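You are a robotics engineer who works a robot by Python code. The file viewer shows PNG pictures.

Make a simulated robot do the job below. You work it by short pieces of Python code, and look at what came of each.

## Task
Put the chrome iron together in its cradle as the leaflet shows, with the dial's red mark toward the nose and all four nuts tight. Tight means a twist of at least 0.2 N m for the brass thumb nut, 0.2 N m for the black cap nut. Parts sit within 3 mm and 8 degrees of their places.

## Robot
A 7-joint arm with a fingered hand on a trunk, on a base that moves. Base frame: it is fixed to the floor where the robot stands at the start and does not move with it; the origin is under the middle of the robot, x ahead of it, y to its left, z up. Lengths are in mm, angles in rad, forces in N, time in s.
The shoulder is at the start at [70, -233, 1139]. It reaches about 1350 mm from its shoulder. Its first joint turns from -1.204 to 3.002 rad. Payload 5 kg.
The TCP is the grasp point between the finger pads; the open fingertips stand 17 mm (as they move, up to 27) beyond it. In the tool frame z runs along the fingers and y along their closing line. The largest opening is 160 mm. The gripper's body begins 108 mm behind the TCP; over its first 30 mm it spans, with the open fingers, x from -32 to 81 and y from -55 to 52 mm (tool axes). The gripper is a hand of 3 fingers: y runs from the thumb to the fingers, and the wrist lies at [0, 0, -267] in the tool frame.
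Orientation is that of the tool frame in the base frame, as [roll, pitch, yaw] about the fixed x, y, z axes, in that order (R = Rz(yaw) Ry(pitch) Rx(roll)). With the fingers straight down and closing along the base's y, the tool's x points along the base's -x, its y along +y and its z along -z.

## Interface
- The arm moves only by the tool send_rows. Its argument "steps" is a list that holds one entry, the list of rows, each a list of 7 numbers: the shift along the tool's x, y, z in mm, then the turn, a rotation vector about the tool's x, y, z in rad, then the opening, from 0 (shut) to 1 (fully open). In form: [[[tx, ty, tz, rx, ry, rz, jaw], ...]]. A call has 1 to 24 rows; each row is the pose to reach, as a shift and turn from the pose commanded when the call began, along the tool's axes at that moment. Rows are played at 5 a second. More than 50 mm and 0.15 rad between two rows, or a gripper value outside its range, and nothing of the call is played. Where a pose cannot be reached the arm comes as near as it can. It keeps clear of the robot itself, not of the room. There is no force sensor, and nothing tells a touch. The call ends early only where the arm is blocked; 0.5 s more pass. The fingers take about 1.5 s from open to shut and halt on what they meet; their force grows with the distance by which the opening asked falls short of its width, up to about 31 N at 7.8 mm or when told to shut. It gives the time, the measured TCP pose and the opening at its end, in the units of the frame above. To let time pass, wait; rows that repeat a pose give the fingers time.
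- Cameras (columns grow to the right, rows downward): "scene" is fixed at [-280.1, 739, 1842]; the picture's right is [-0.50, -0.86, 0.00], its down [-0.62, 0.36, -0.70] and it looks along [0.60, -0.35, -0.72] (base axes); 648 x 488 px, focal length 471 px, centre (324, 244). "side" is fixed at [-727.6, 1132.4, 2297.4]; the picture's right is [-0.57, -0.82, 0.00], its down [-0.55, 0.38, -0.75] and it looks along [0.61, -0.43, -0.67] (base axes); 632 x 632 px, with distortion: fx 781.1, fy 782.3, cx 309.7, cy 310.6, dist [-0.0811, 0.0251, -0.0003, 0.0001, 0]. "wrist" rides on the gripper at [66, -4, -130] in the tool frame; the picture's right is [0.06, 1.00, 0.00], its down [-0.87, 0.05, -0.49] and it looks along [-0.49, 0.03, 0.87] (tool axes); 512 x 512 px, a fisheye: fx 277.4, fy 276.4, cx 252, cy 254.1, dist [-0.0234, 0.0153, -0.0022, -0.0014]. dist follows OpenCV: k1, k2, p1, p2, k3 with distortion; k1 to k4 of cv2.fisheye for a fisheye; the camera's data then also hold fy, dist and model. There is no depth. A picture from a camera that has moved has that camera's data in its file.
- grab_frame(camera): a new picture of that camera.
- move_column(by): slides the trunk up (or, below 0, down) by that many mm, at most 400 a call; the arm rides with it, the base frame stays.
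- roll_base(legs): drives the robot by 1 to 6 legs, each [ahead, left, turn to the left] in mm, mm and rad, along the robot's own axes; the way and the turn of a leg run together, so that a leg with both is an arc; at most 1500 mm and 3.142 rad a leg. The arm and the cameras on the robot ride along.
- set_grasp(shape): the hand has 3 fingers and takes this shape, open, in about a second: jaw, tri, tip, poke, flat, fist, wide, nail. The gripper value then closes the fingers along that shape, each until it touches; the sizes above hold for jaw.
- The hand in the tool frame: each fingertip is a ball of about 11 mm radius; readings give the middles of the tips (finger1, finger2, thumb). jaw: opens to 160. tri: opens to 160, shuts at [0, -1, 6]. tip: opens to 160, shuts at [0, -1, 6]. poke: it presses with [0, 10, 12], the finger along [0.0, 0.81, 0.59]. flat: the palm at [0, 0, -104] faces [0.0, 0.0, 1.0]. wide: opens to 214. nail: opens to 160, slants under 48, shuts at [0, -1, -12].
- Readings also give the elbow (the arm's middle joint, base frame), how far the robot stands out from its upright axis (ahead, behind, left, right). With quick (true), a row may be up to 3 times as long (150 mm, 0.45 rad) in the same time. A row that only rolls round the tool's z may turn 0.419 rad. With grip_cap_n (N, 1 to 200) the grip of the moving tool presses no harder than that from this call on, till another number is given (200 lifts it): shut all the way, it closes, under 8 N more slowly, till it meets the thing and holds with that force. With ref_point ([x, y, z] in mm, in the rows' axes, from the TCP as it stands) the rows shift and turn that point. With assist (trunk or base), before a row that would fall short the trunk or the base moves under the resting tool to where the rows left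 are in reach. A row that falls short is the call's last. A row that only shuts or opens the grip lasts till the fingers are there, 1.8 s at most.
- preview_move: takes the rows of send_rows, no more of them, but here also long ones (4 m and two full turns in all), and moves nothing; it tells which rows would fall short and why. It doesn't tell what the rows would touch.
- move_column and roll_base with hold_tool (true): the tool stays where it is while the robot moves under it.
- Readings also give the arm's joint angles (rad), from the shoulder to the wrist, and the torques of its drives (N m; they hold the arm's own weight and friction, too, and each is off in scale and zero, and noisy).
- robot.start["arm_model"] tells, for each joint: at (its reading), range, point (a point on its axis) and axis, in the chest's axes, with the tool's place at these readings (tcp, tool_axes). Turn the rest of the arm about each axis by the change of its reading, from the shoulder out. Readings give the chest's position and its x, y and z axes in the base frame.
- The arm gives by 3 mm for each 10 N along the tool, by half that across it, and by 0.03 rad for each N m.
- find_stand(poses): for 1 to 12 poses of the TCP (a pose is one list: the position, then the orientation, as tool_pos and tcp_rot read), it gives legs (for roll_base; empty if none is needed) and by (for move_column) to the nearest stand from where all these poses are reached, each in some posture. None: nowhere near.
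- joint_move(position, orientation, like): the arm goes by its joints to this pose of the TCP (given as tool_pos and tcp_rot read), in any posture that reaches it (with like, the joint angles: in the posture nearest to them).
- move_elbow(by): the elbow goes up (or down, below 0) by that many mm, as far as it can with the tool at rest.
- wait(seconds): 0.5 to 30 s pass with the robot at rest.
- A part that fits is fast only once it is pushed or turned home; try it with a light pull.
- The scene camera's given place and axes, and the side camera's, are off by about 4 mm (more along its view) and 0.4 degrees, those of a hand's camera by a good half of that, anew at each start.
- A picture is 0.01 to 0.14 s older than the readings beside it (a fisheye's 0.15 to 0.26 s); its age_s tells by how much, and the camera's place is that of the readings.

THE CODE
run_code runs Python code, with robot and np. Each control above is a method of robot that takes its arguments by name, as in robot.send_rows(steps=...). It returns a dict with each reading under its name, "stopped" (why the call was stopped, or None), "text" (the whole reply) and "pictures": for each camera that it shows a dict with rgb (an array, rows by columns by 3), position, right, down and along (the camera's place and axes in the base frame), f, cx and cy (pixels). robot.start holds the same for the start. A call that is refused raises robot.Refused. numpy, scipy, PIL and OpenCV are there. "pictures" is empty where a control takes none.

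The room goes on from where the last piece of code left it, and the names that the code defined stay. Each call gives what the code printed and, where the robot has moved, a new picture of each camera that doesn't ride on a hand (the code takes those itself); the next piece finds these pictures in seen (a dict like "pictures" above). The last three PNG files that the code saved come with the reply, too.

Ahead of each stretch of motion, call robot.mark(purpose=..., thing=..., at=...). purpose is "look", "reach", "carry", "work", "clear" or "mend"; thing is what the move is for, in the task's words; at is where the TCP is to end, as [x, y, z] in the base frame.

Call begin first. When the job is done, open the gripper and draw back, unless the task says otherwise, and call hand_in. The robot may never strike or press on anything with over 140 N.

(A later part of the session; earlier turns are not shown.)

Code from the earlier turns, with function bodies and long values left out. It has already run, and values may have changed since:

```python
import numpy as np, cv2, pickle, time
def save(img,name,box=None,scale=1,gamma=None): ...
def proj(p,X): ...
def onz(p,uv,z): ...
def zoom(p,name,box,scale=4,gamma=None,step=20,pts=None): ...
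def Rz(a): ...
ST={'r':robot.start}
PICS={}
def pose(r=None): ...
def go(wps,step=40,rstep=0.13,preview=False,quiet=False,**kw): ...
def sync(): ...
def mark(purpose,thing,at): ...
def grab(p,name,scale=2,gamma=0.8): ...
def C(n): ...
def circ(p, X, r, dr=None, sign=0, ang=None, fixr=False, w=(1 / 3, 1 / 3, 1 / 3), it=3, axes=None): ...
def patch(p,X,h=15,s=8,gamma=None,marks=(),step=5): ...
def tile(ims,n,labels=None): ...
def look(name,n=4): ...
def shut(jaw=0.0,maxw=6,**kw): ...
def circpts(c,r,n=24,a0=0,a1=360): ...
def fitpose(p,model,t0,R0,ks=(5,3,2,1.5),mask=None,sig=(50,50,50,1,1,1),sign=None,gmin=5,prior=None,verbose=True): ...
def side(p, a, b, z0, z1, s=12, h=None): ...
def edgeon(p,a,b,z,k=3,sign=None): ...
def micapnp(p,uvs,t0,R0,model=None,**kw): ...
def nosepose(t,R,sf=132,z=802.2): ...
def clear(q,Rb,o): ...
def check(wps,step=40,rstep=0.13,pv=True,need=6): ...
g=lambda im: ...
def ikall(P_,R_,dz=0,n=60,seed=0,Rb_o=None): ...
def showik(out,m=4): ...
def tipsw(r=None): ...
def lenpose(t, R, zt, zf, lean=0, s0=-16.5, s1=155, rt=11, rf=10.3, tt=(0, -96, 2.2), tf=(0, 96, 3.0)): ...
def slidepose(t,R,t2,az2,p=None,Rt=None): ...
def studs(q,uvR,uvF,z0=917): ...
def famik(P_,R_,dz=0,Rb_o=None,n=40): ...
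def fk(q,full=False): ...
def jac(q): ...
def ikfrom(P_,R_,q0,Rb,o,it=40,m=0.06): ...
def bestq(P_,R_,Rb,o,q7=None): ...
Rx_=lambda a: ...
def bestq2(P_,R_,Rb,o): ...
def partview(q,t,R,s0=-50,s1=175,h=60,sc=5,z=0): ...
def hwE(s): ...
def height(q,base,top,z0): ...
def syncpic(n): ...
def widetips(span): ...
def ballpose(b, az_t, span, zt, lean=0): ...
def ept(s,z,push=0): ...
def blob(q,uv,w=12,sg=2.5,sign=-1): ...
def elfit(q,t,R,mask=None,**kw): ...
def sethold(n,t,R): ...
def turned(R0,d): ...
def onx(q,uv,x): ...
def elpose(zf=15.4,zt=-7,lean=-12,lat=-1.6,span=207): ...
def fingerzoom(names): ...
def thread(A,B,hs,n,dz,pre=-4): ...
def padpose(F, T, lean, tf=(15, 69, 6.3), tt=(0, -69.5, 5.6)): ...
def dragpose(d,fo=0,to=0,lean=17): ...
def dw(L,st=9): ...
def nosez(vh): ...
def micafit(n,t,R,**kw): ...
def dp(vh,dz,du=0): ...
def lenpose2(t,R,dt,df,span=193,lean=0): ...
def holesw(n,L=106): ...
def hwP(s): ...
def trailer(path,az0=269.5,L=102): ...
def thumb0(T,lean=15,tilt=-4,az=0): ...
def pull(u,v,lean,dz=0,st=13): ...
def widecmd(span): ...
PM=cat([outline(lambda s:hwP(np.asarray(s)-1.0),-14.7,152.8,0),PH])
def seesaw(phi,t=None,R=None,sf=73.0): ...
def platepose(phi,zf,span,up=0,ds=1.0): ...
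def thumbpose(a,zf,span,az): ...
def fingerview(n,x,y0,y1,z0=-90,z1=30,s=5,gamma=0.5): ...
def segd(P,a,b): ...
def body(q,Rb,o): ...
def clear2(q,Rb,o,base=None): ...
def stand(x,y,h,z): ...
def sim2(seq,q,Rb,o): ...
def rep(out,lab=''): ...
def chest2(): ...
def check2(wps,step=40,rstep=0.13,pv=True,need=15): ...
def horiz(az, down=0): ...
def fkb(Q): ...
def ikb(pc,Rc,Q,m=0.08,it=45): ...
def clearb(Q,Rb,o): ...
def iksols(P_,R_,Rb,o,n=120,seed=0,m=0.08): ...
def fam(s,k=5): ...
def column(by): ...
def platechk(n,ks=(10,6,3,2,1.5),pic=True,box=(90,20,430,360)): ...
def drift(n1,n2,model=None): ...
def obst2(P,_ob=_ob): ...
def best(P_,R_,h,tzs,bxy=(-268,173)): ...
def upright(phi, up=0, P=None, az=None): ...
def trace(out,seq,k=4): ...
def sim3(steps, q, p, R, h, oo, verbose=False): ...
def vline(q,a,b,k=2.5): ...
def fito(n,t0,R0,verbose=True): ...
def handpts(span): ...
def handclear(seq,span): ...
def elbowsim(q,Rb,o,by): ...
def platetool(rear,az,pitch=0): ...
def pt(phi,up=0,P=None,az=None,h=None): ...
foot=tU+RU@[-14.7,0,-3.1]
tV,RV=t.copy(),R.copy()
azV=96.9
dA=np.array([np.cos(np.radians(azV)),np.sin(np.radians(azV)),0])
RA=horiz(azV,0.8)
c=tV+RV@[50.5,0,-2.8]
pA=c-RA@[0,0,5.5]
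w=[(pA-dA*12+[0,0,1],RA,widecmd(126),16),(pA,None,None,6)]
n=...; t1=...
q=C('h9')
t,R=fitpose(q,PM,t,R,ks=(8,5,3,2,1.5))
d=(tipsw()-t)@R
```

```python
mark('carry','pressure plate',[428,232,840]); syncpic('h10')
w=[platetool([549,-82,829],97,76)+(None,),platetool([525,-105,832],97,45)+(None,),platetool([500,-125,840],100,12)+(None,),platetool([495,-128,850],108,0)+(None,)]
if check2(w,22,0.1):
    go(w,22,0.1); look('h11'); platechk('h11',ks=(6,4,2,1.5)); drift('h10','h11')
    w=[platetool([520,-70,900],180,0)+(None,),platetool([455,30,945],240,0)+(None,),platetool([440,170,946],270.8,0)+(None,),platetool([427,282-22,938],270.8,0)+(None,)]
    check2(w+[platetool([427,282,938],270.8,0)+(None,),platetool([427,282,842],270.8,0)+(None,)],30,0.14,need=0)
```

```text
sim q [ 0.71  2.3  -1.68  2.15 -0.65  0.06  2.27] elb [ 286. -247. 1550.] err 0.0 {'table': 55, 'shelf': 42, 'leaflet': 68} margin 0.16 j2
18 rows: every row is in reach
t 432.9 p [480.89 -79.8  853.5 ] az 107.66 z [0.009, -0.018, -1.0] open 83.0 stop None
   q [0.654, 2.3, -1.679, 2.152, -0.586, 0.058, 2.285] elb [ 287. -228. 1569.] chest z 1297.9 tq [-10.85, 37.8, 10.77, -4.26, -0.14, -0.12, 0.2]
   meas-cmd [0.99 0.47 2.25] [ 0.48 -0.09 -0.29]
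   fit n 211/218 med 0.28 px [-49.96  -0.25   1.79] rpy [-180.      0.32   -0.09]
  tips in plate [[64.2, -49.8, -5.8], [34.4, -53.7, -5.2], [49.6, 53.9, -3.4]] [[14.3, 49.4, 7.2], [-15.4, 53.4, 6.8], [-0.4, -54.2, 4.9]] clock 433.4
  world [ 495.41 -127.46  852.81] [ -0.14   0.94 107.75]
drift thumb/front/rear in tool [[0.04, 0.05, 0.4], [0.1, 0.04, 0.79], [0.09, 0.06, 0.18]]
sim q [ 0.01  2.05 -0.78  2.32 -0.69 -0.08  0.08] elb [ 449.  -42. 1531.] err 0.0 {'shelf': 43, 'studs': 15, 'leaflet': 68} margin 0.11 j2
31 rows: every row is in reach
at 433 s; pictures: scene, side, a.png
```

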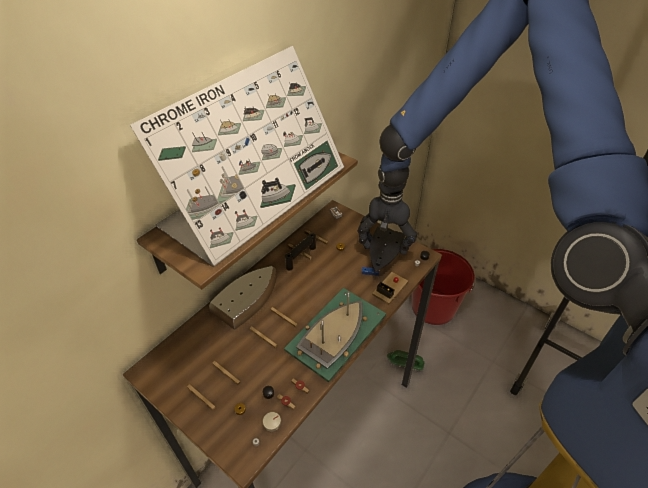

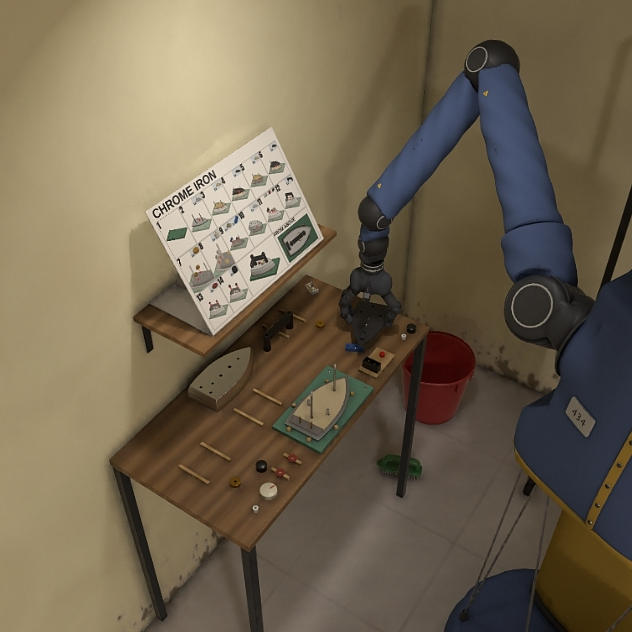

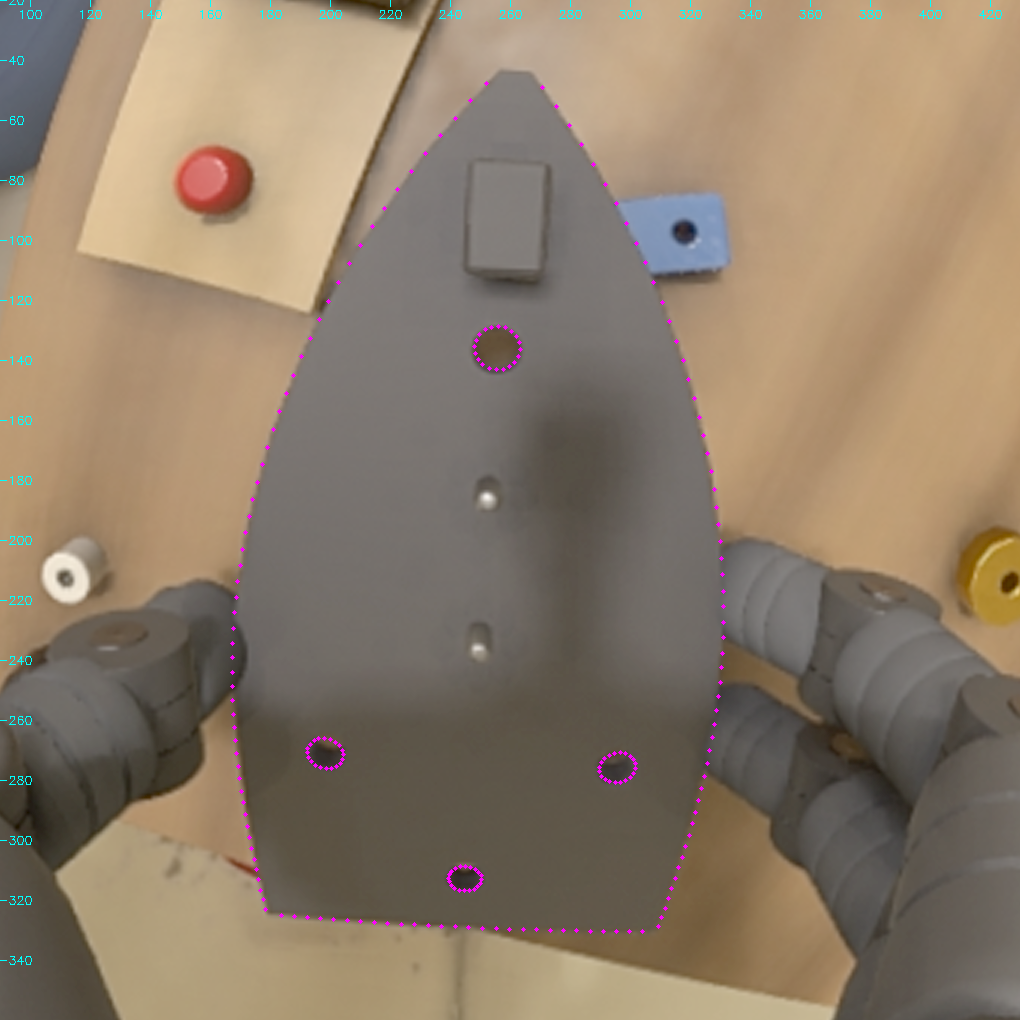

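```python
syncpic('h11')
w=[platetool([520,-75,895],180,0)+(None,),platetool([485,30,945],240,0)+(None,),platetool([483,130,953],270.8,0)+(None,),platetool([483,270,952],270.8,0)+(None,),platetool([483,282,936],270.8,0)+(None,10)]
if check2(w,30,0.14):
    go(w,30,0.14); look('h12',n=6); platechk('h12',ks=(4,2,1.5),pic=False); q=C('h12')
    pr=proj(q,[[427,282,919.5],[428.5,176,919.5]]); print(pr)
    zoom(q,'a.png',(90,20,430,360),3,0.6,pts=pr)
    save(tile([zoom(q,None,(x-16,y-16,x+16,y+16),14,0.8,step=5) for x,y in pr.round()],2),'b.png')
```

```text
sim q [ 0.08  2.23 -0.78  2.26 -0.67  0.15  0.04] elb [ 396.  -42. 1617.] err 0.0 {'shelf': 29, 'leaflet': 42} margin 0.13 j2
29 rows: every row is in reach
t 440.8 p [483.01 230.96 934.6 ] az 270.73 z [0.001, 0.001, -1.0] open 82.9 stop None
   q [0.077, 2.236, -0.789, 2.265, -0.658, 0.145, 0.04] elb [ 388.  -34. 1621.] chest z 1297.9 tq [14.42, 43.05, 11.41, -4.61, 0.05, -0.15, 0.13]
   meas-cmd [-0.36 -1.07 -2.91] [-0.27 -0.04  0.02]
   fit n 213/218 med 0.25 px [-50.21  -0.23   1.79] rpy [-179.78   -0.24   -0.05]
  tips in plate [[64.5, -49.7, -4.9], [34.8, -53.7, -4.7], [49.9, 53.9, -3.1]] [[14.3, 49.4, 7.2], [-15.4, 53.4, 6.8], [-0.4, -54.2, 4.9]] clock 441.3
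  world [482.92 281.16 932.56] [  0.25   0.3  -89.22]
[[325.47 304.36]
 [358.39 148.91]]
at 441 s; pictures: scene, side, a.png, b.png
```

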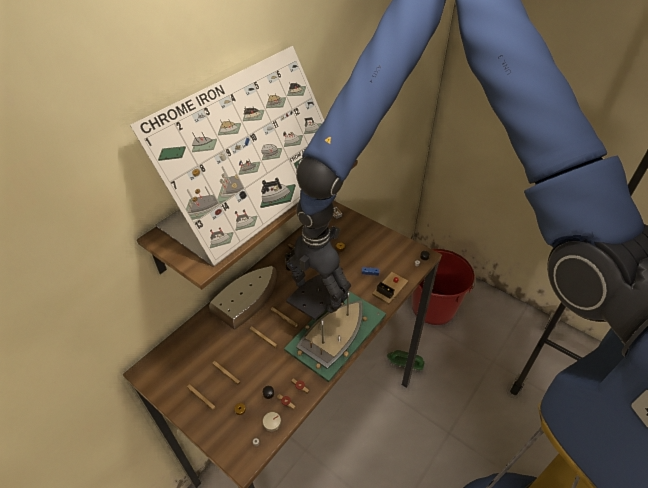

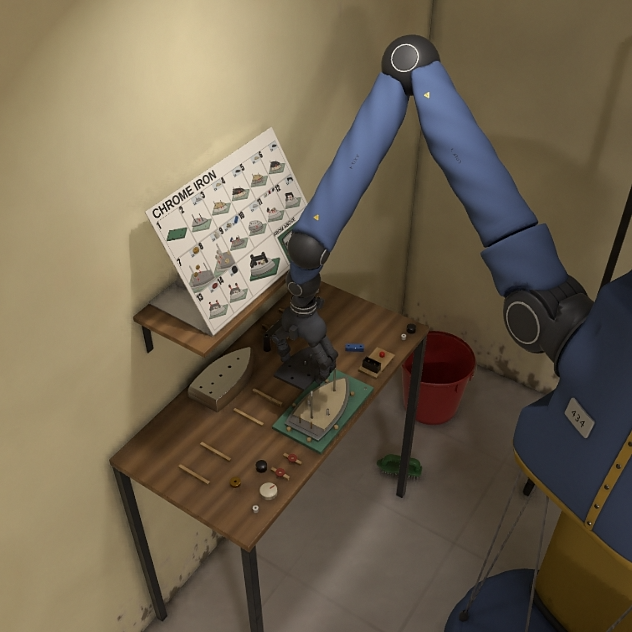

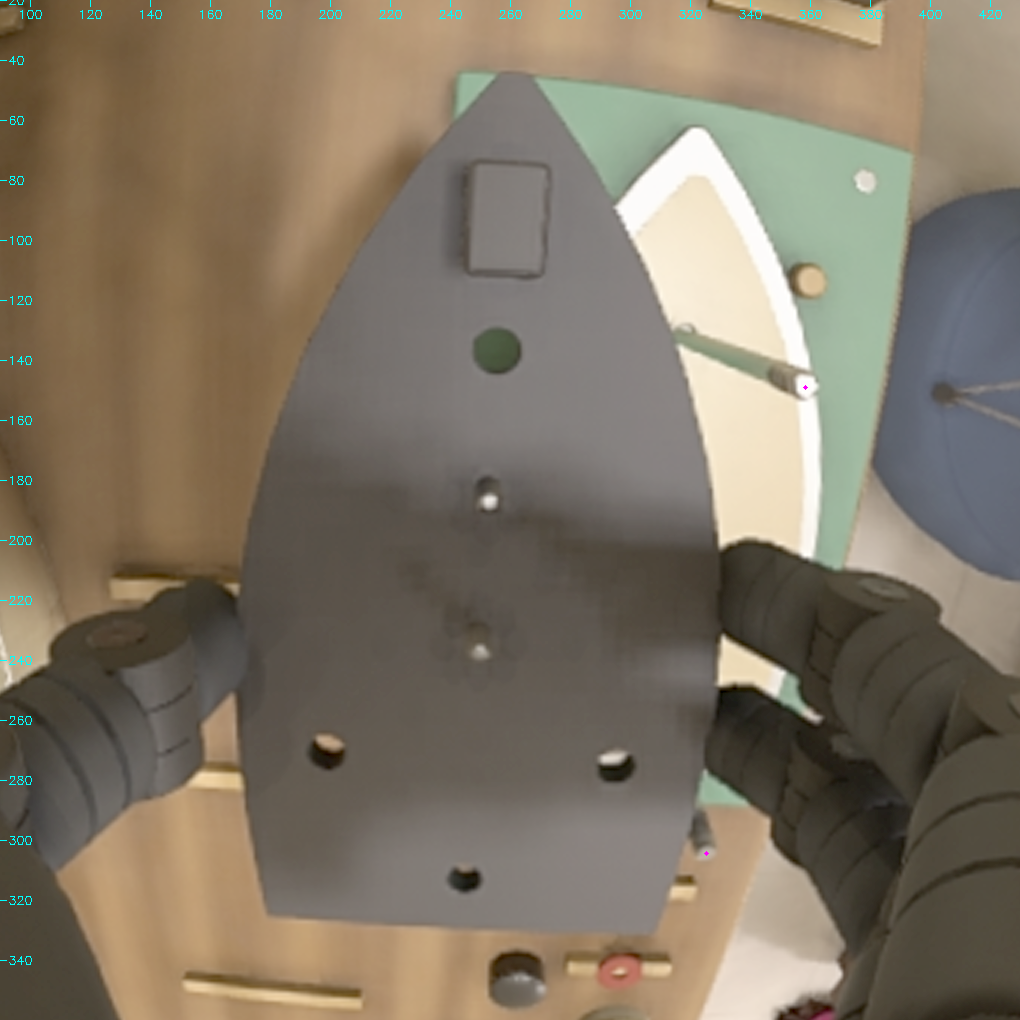

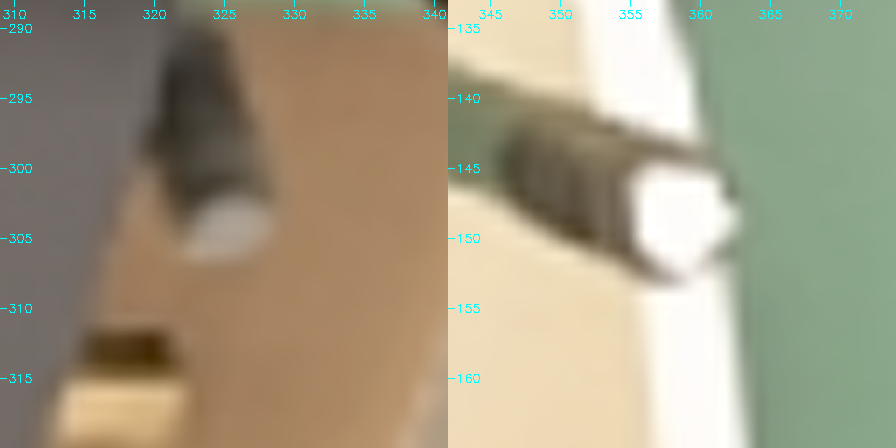

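```python
A,B=studs(q,(325.3,304.3),(358.9,148.4),919); print(A,B)
hs=holesw('h12'); print(hs)
h1,r1,e1=circ(q,hs[0],3.5,sign=0); h2,r2,e2=circ(q,hs[1],3.5,sign=0); print(h1,r1,h2,r2)
print(studs(q,proj(q,h1)[0],proj(q,h2)[0],932))
save(tile([patch(q,hs[0],8,25,0.7,[(hs[0],3.5)]),patch(q,hs[1],8,25,0.7,[(hs[1],3.5)])],2),'a.png')
w=thread(A,B,hs,'h12',-20,pre=-2.5); print([x[0] for x in w])
```

```text
[427.3  281.62 919.9 ] [428.41 175.63 919.9 ]
[array([482.92, 281.16, 932.56]), array([484.37, 175.17, 932.01])]
[482.96 281.18 932.56] 3.6005511352322173 [484.42 175.5  932.01] 3.842171482451836
(array([482.95, 281.45, 932.25]), array([484.42, 175.47, 932.25]))
shift [-55.78   0.46   0.  ] -0.1849895466082785
[array([461.02, 231.13, 934.3 ]), array([438.7 , 231.32, 933.05]), array([427.55, 231.41, 931.8 ]), array([427.55, 231.41, 929.3 ]), array([427.55, 231.41, 914.3 ])]
at 441 s; pictures: a.png
```

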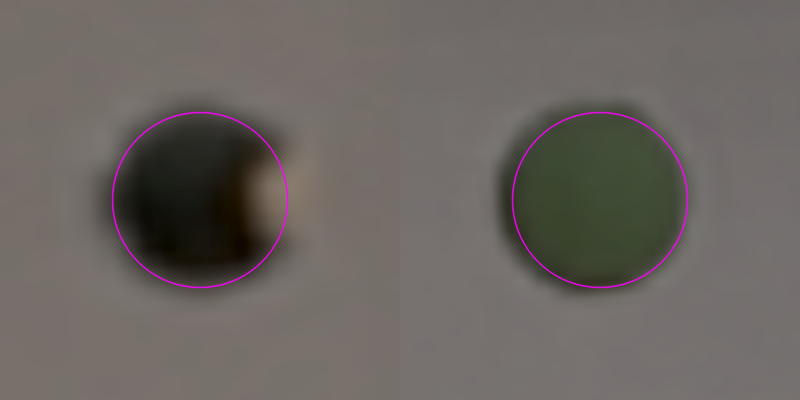

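```python
hs=[np.array([482.95,281.4,932.3]),np.array([484.42,175.4,932.2])]
w=thread(A,B,hs,'h12',-20,pre=-3)
go(w[:3],25); look('h13',n=6); platechk('h13',ks=(3,2,1.5),pic=False); q=C('h13'); hs2=holesw('h13'); print(hs2,A,B)
pr=proj(q,[hs2[0],hs2[1]])
save(tile([zoom(q,None,(x-16,y-16,x+16,y+16),14,0.8,step=5,pts=proj(q,[h_,np.r_[h_[:2],919.9]])) for (x,y),h_ in zip(pr.round(),hs2)],2),'a.png')
```

```text
shift [-55.82   0.23   0.  ] -0.19623919241129784
t 442.5 p [429.46 230.07 930.2 ] az 270.79 z [-0.005, 0.001, -1.0] open 82.9 stop None
   q [0.08, 2.244, -0.778, 2.375, -0.661, 0.075, 0.113] elb [ 384.  -35. 1630.] chest z 1296.2 tq [13.17, 41.2, 10.87, -3.47, -0.17, 0.04, 0.11]
   meas-cmd [ 1.96 -1.11 -1.1 ] [-0.    0.3   0.25]
   fit n 209/218 med 0.23 px [-50.25  -0.25   1.72] rpy [-179.81   -0.47    0.  ]
  tips in plate [[64.6, -49.7, -4.8], [34.9, -53.7, -4.6], [49.9, 53.9, -3.0]] [[14.3, 49.4, 7.2], [-15.4, 53.4, 6.8], [-0.4, -54.2, 4.9]] clock 443.0
  world [429.12 280.59 928.53] [ -0.07   0.52 -89.22]
[array([429.12, 280.59, 928.53]), array([430.57, 174.61, 927.56])] [427.3  281.62 919.9 ] [428.41 175.63 919.9 ]
at 443 s; pictures: scene, side, a.png
```

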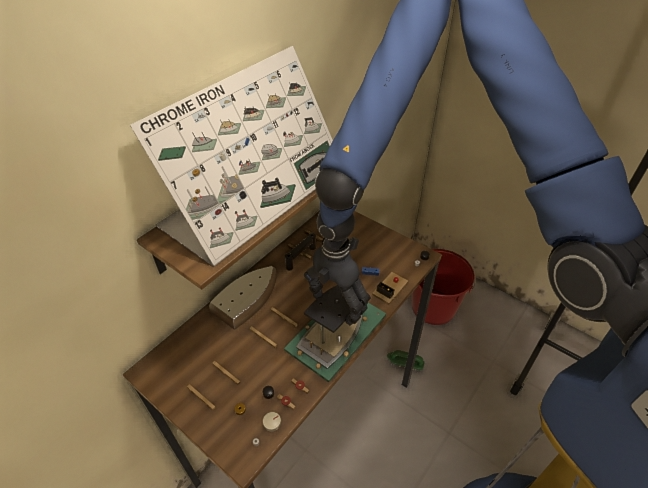

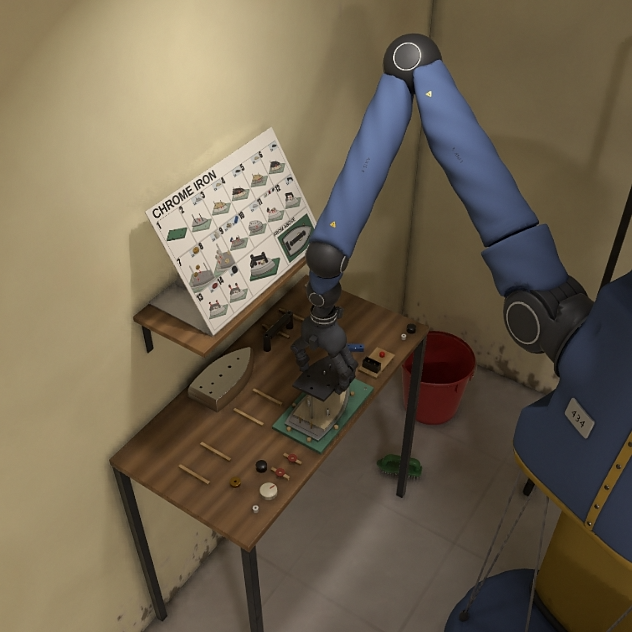

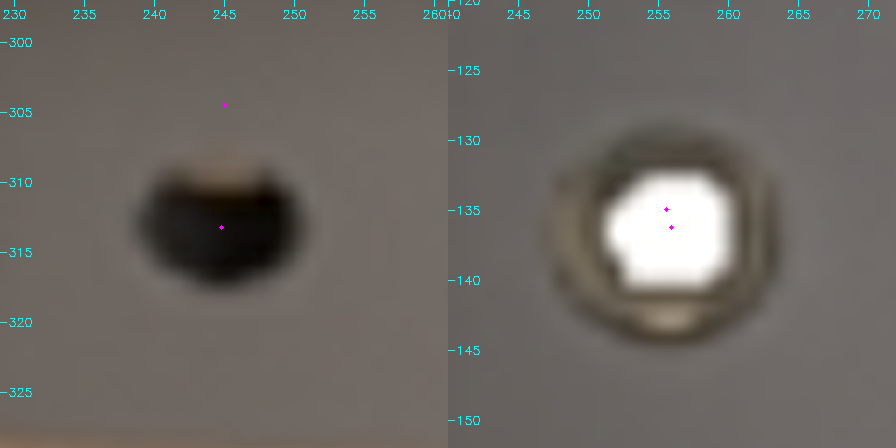

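```python
p1=ST['cp']+[-0.2,0.3,0]
go([(p1+[0,0,-6],None,None,1.5),(p1+[0,0,-14],None,None,2.7)]); look('h14'); platechk('h14',ks=(4,2,1.5)); drift('h13','h14')
```

```text
t 445.0 p [426.99 230.6  917.1 ] az 270.79 z [-0.007, 0.001, -1.0] open 82.9 stop None
   q [0.065, 2.218, -0.78, 2.37, -0.661, 0.049, 0.11] elb [ 395.  -32. 1619.] chest z 1296.2 tq [12.45, 41.96, 10.18, -3.43, -0.05, -0.22, 0.14]
   meas-cmd [-0.32 -0.88 -0.2 ] [-0.    0.41  0.25]
   fit n 208/218 med 0.34 px [-49.99  -0.32   1.4 ] rpy [179.88  -0.96   0.02]
  tips in plate [[64.4, -49.7, -4.8], [34.7, -53.7, -4.9], [49.6, 53.9, -2.6]] [[14.3, 49.4, 7.2], [-15.4, 53.4, 6.8], [-0.4, -54.2, 4.9]] clock 445.5
  world [426.71 280.55 915.85] [ -0.38   1.02 -89.23]
drift thumb/front/rear in tool [[0.26, -0.06, 0.42], [0.25, -0.06, 0.08], [0.25, -0.06, -0.18]]
at 445 s; pictures: scene, side, a.png
```

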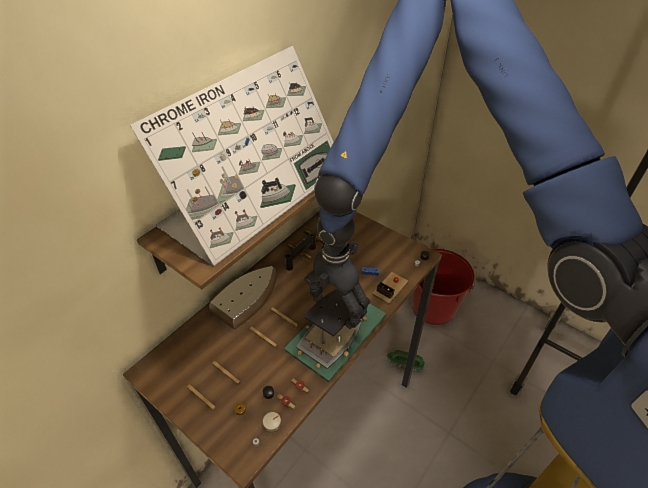

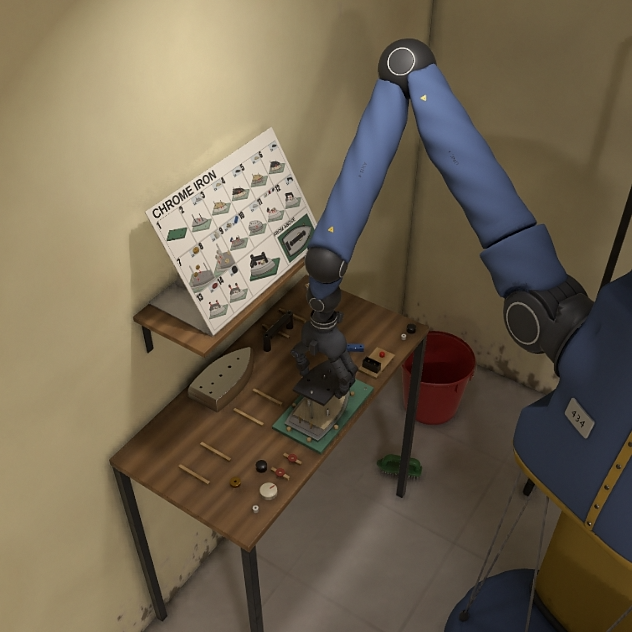

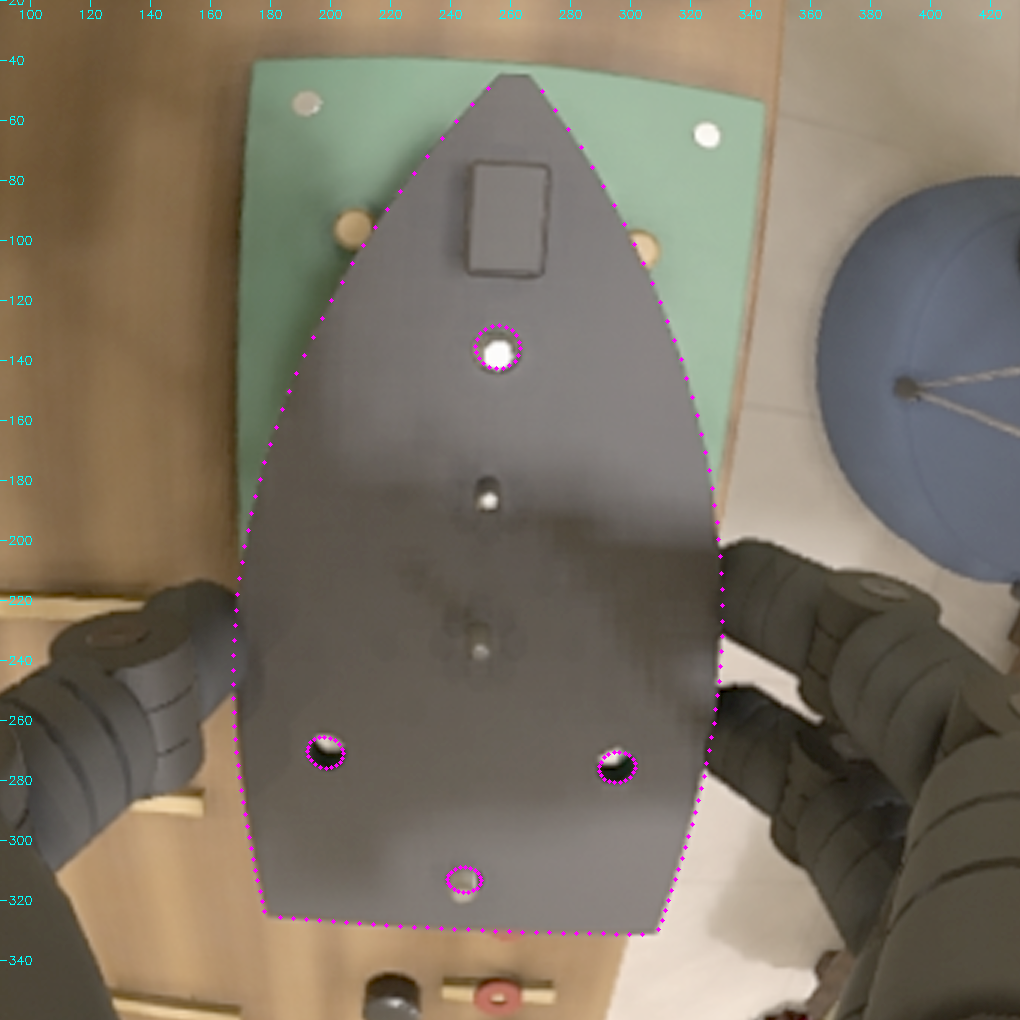

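```python
p1=ST['cp'].copy(); z0=pose()[0][2]
go([(p1+[0,0,854-z0],None,None,8),(p1+[0,0,841-z0],None,None,2.2)]); look('h15'); platechk('h15',ks=(5,3,2,1.5)); drift('h14','h15')
```

```text
t 448.7 p [426.27 232.06 842.2 ] az 270.68 z [-0.005, 0.001, -1.0] open 82.9 stop None
   q [-0.017, 2.075, -0.778, 2.323, -0.66, -0.079, 0.087] elb [ 441.  -27. 1548.] chest z 1295.8 tq [13.81, 42.83, 11.58, -0.69, 0.31, 0.08, 0.23]
   meas-cmd [-1.04  0.58  1.1 ] [-0.    0.3   0.14]
   fit n 189/218 med 0.34 px [-49.94  -0.69   0.93] rpy [179.71  -0.55  -0.1 ]
  tips in plate [[64.2, -50.2, -5.9], [34.5, -54.1, -5.8], [49.7, 53.4, -3.2]] [[14.3, 49.4, 7.2], [-15.4, 53.4, 6.8], [-0.4, -54.2, 4.9]] clock 449.2
  world [426.4  282.1  840.72] [ -0.55   0.49 -89.22]
drift thumb/front/rear in tool [[0.11, -0.5, -0.61], [0.29, -0.53, -0.88], [0.3, -0.47, -0.81]]
at 449 s; pictures: scene, side, a.png
```

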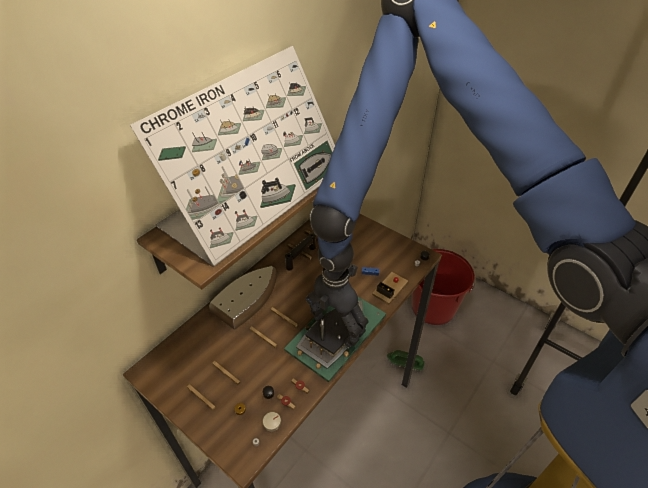

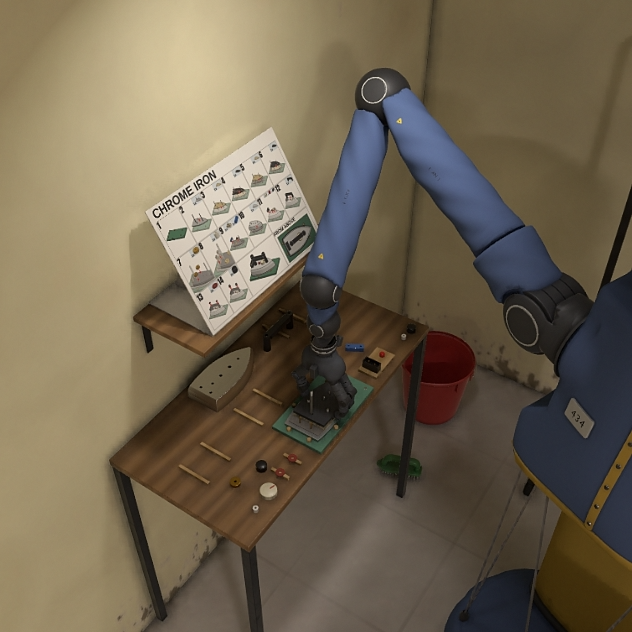

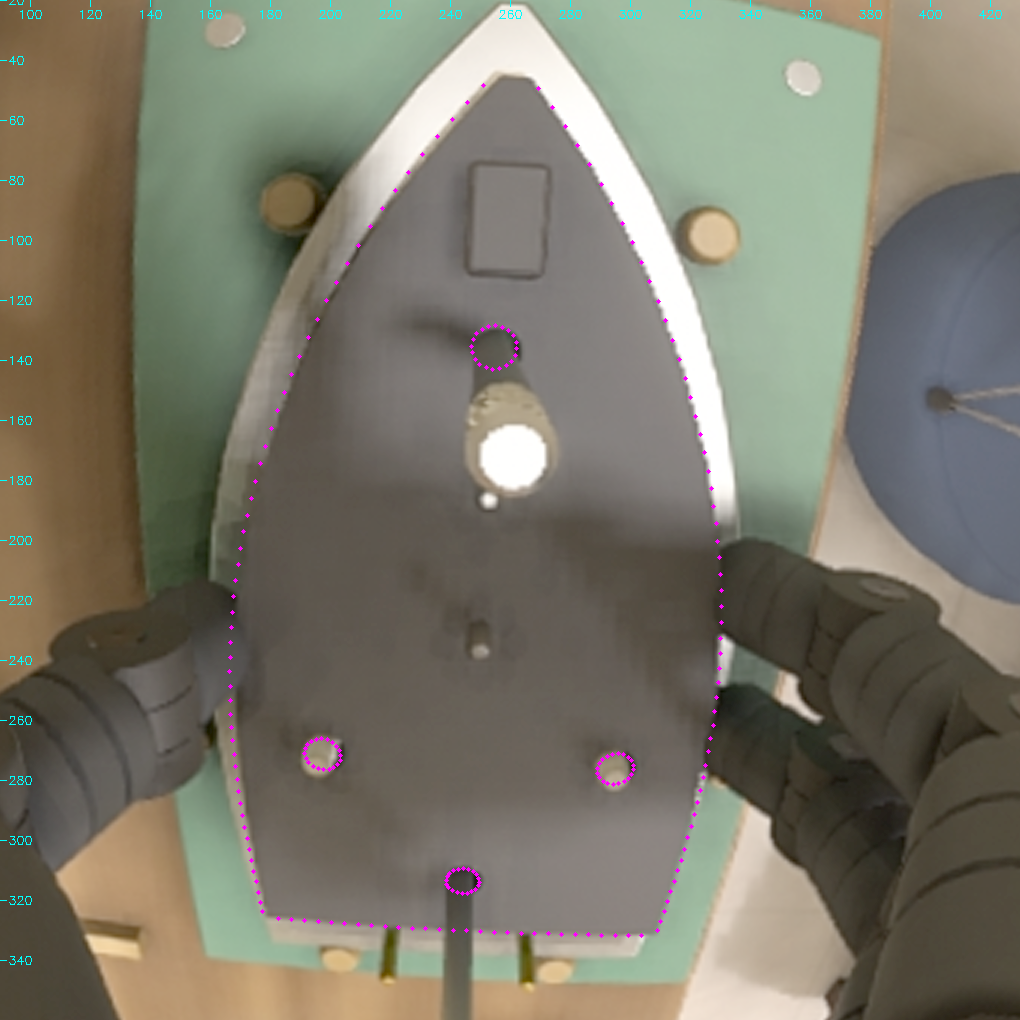

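```python
p1=ST['cp']+[0.5,0,-3.5]
go([(p1,None,None,1.8)],grip_cap_n=8); 
mark('clear','pressure plate',p1+[0,0,100])
go([(None,None,widecmd(s)) for s in(98,103,107,112,120)]+[(p1+[0,0,20],None,widecmd(132),10)],quiet=True,grip_cap_n=200)
look('h16'); q=C('h16'); t,R=fitpose(q,PM,np.array([426.4,282,829.]),Rz(270.8),ks=(8,5,3,2,1.5))
grab(q,'a.png',2,0.7)
```

```text
t 450.0 p [427.34 232.07 837.9 ] az 270.79 z [-0.007, 0.001, -1.0] open 84.5 stop None
   q [-0.021, 2.068, -0.78, 2.318, -0.66, -0.08, 0.082] elb [ 445.  -24. 1542.] chest z 1295.8 tq [13.35, 43.38, 11.24, 0.18, -0.06, -0.17, 0.19]
   meas-cmd [-0.46  0.59  0.3 ] [-0.    0.41  0.25]
STOPPED clock: 450.9
tool_pos: [317.0, 371.8, 847.4]
tcp_rot: [3.139, -0.001, -1.186]
opening: 71.2
shape: wide
fingertips: [[14.6, 45.4, 5.5], [-15.1, 47.0, 4.9], [0.4, -47.0, 3.7]]
joint angles: [-0.012, 2.086, -0.778, 2.321, -0.661, -0.068, 0.082]
joint torques: [9.32, 37.74, 7.46, -0.45, 0.05, 0.03, 0.19]
elbow: [417.4, 134.8, 1548.8]
joints allow a turn about the tool's z of: [2.967, -3.142]
trunk travel left (down, up): [-688.0, 252.0]
robot x, y, heading: [-322.3, 61.8, 1.531]
stands out: [407.0, 280.0, 280.0, 836.0]
chest position: [-313.6, 64.8, 1296.8]
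chest axes: [[0.0389, 0.9992, -0.0012], [-0.9992, 0.0389, 0.0054], [0.0054, 0.001, 1.0]]
stopped in row 3: the arm was blocked; the commanded pose is now the measured one
   fit n 172/218 med 0.29 px [428.4  281.11 831.02] rpy [ -0.09  -1.15 -89.49]
at 452 s; pictures: scene, side, a.png
```

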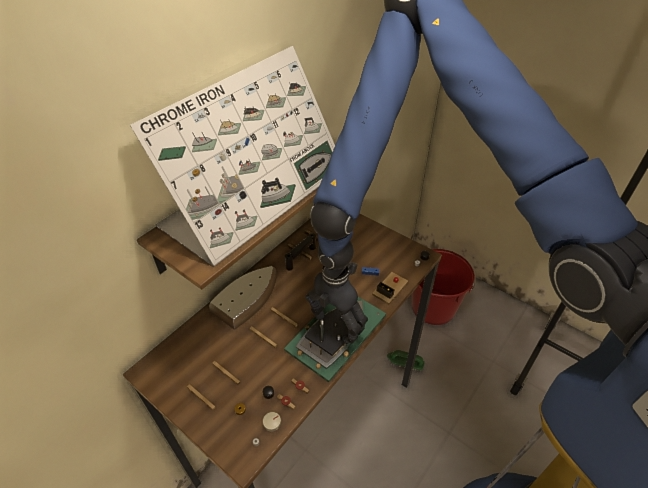

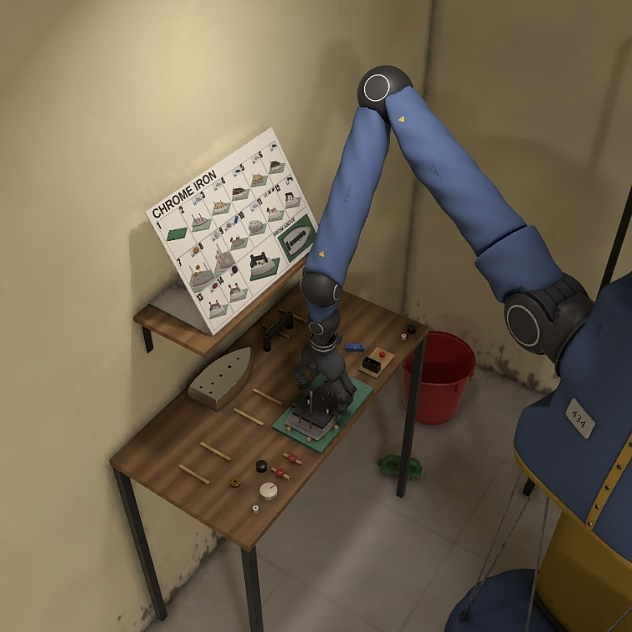

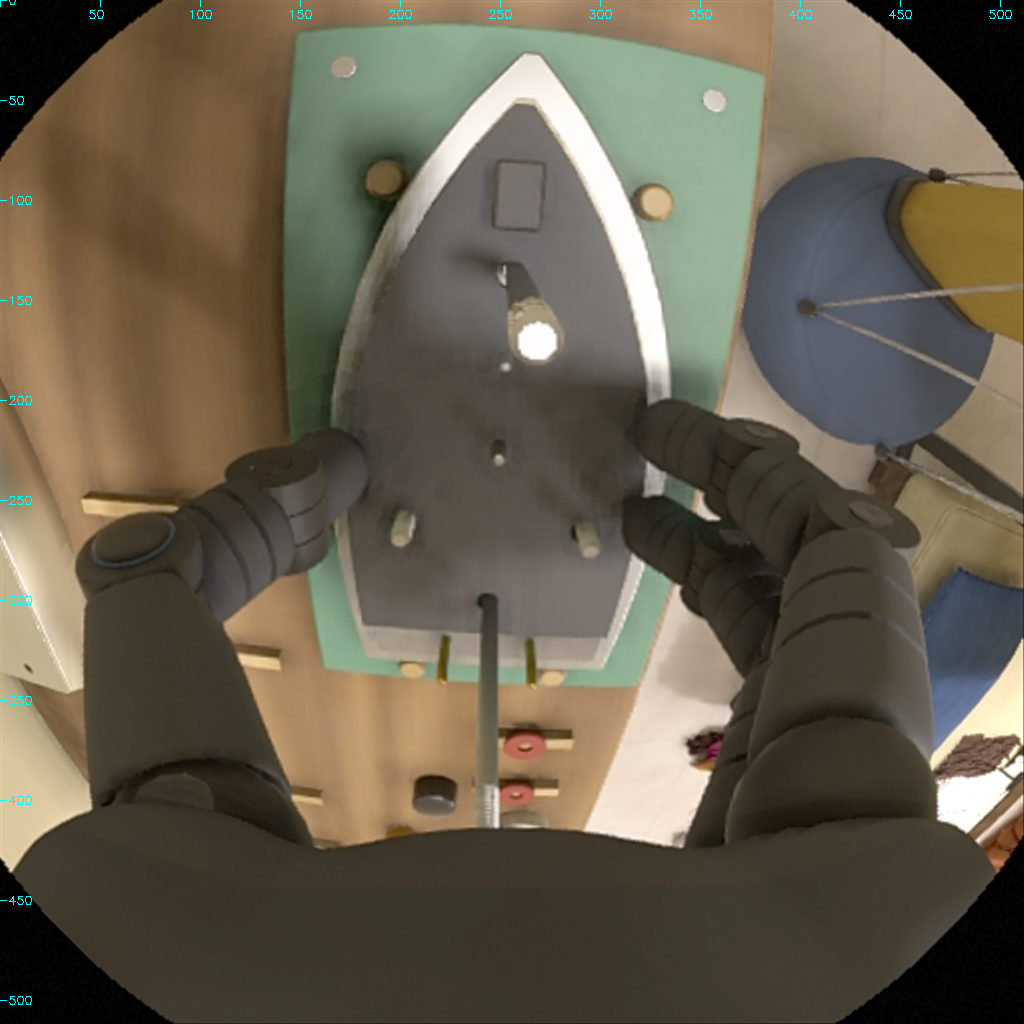

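```python
sync(); ST['jaw']=widecmd(100); p1=ST['cp'].copy()
w=[(p1+[0,0,8],None,widecmd(110),8),(p1+[0,0,98],None,widecmd(100))]
go(w,30); look('h17',n=6); q=C('h17'); t,R=fitpose(q,PM,np.array([427.3,281.6,829.5]),Rz(270.6),ks=(4,3,2,1.5))
zoom(q,'a.png',(150,60,370,290),4.4,0.7)
save(tile([zoom(PICS['n2'],None,(160,170,340,320),3,0.5),zoom(PICS['N1'],None,(160,170,340,320),3,0.5),zoom(PICS['A9'],None,(160,170,340,320),3,0.5),zoom(PICS['M2'],None,(160,170,340,320),3,0.5)],2),'b.png')
save(tile([zoom(PICS['g6'],None,(145,285,195,335),10,0.7,step=10),zoom(PICS['h0'],None,(340,130,395,185),9,0.7,step=10)],2),'c.png')
```

```text
t 452.9 p [426.58 232.04 945.3 ] az 270.96 z [-0.002, -0.004, -1.0] open 75.0 stop None
   q [0.093, 2.264, -0.768, 2.381, -0.67, 0.098, 0.117] elb [ 374.  -38. 1639.] chest z 1297.4 tq [10.12, 37.46, 8.58, -3.5, -0.12, -0.07, 0.01]
   meas-cmd [-1.54  2.1   0.8 ] [-0.06 -0.    0.  ]
   fit n 214/218 med 0.27 px [427.54 281.92 833.95] rpy [  0.01  -2.22 -89.51]
at 453 s; pictures: scene, side, a.png, b.png, c.png
```

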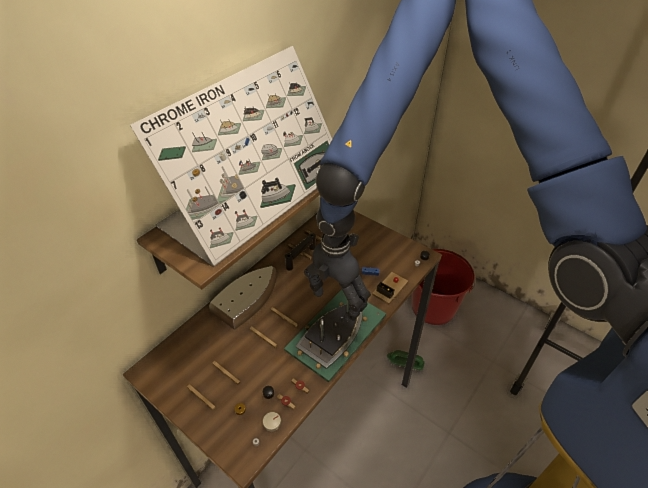

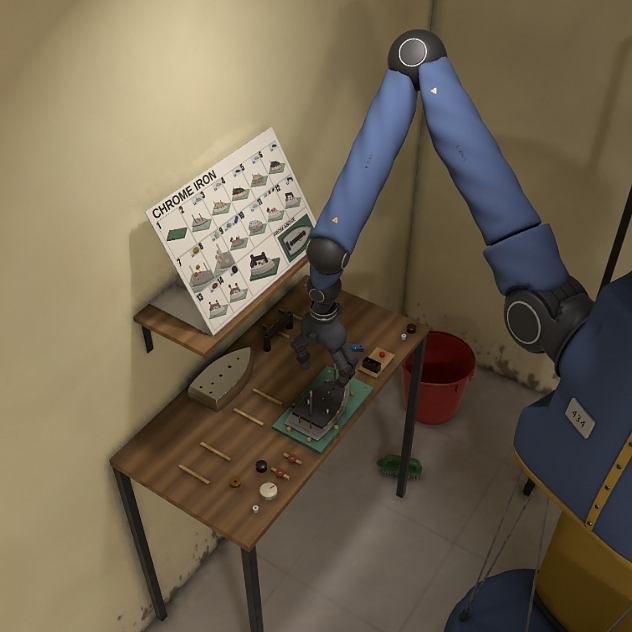

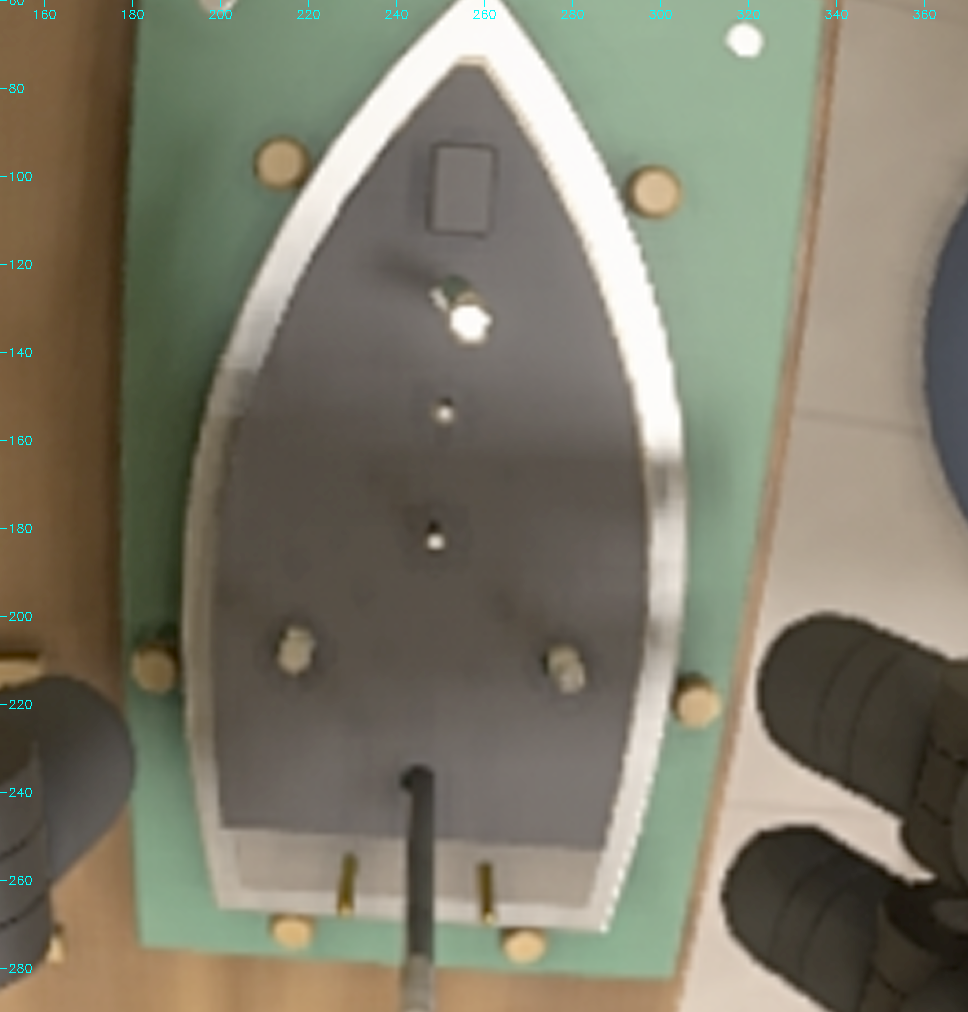

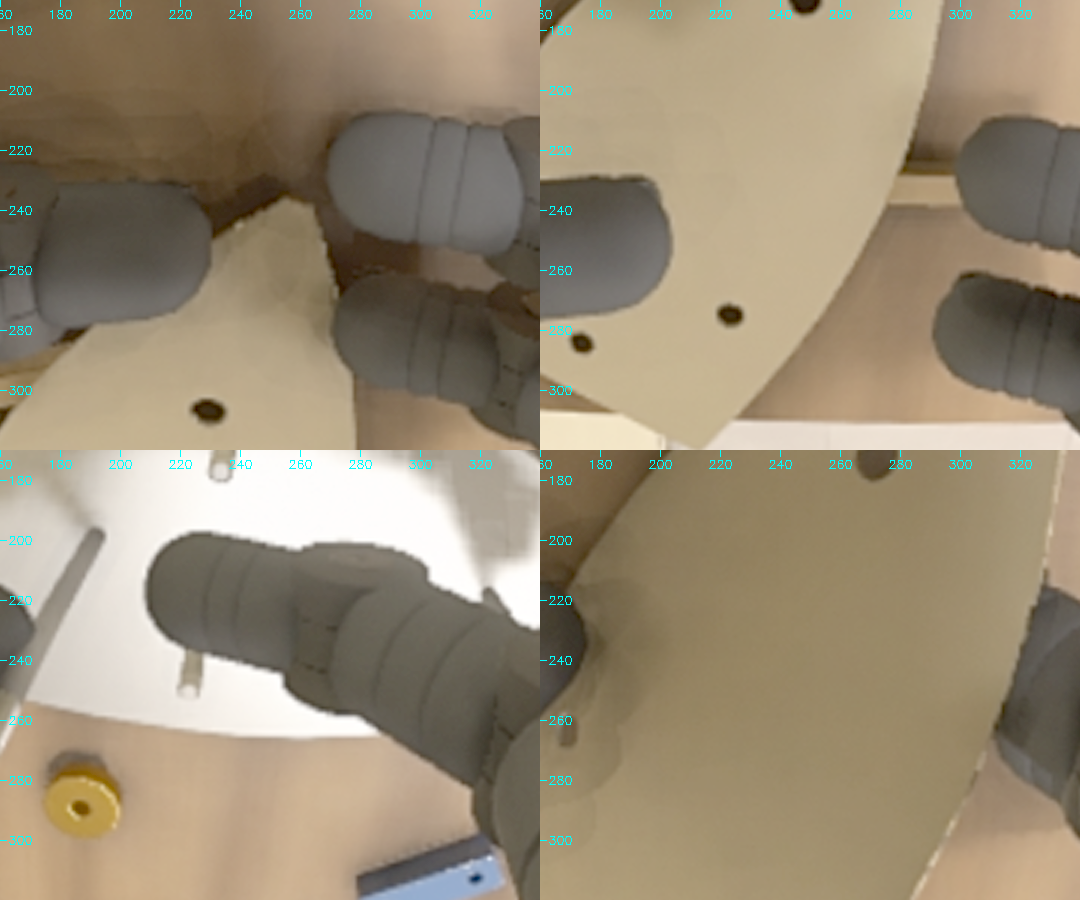

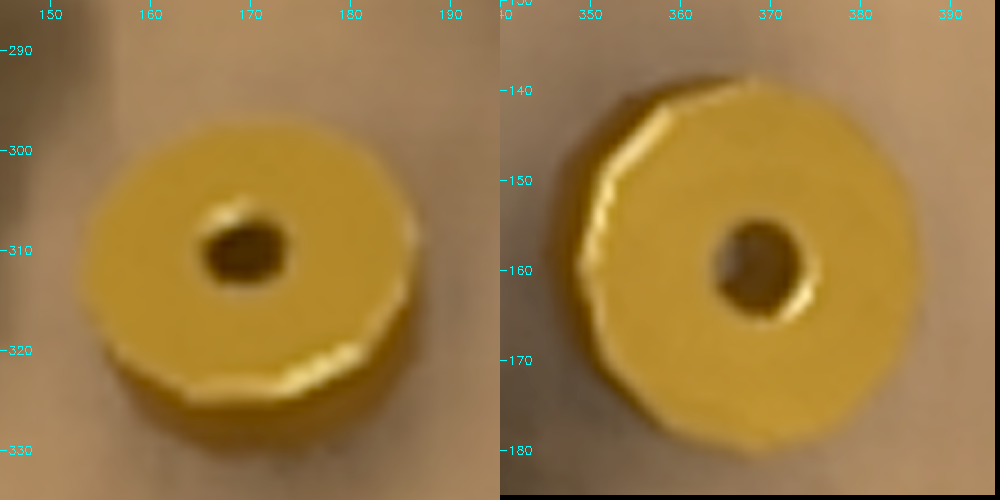

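```python
q6=C('g6'); X=onz(q6,(169.5,310.3),811.5)[0]
Xt,rt,e=circ(q6,X,11.7,dr=2,sign=0); print(Xt,rt,e)
ims=[]
for hgt in(9,10,11,12):
    P1=circpts(Xt,rt,36)[0]; ims.append(zoom(q6,None,(145,290,195,338),9,0.6,step=10,pts=proj(q6,np.r_[P1,P1[3:16]-[0,0,hgt]])))
save(tile(ims,2,['9','10','11','12']),'a.png')
qa,qb=C('h16'),C('h17')
save(tile([zoom(qa,None,(186,245,216,280),14,0.7,step=5),zoom(qa,None,(278,250,308,285),14,0.7,step=5),zoom(qb,None,(202,192,232,227),14,0.7,step=5),zoom(qb,None,(263,195,293,230),14,0.7,step=5)],2),'b.png')
save(tile([zoom(C('h7'),None,(130,105,230,205),8,1.0,step=10)],1),'c.png')
```

```text
[604.93 -28.   811.5 ] 12.511164074185496 0.1270829758136592
at 453 s; pictures: a.png, b.png, c.png
```

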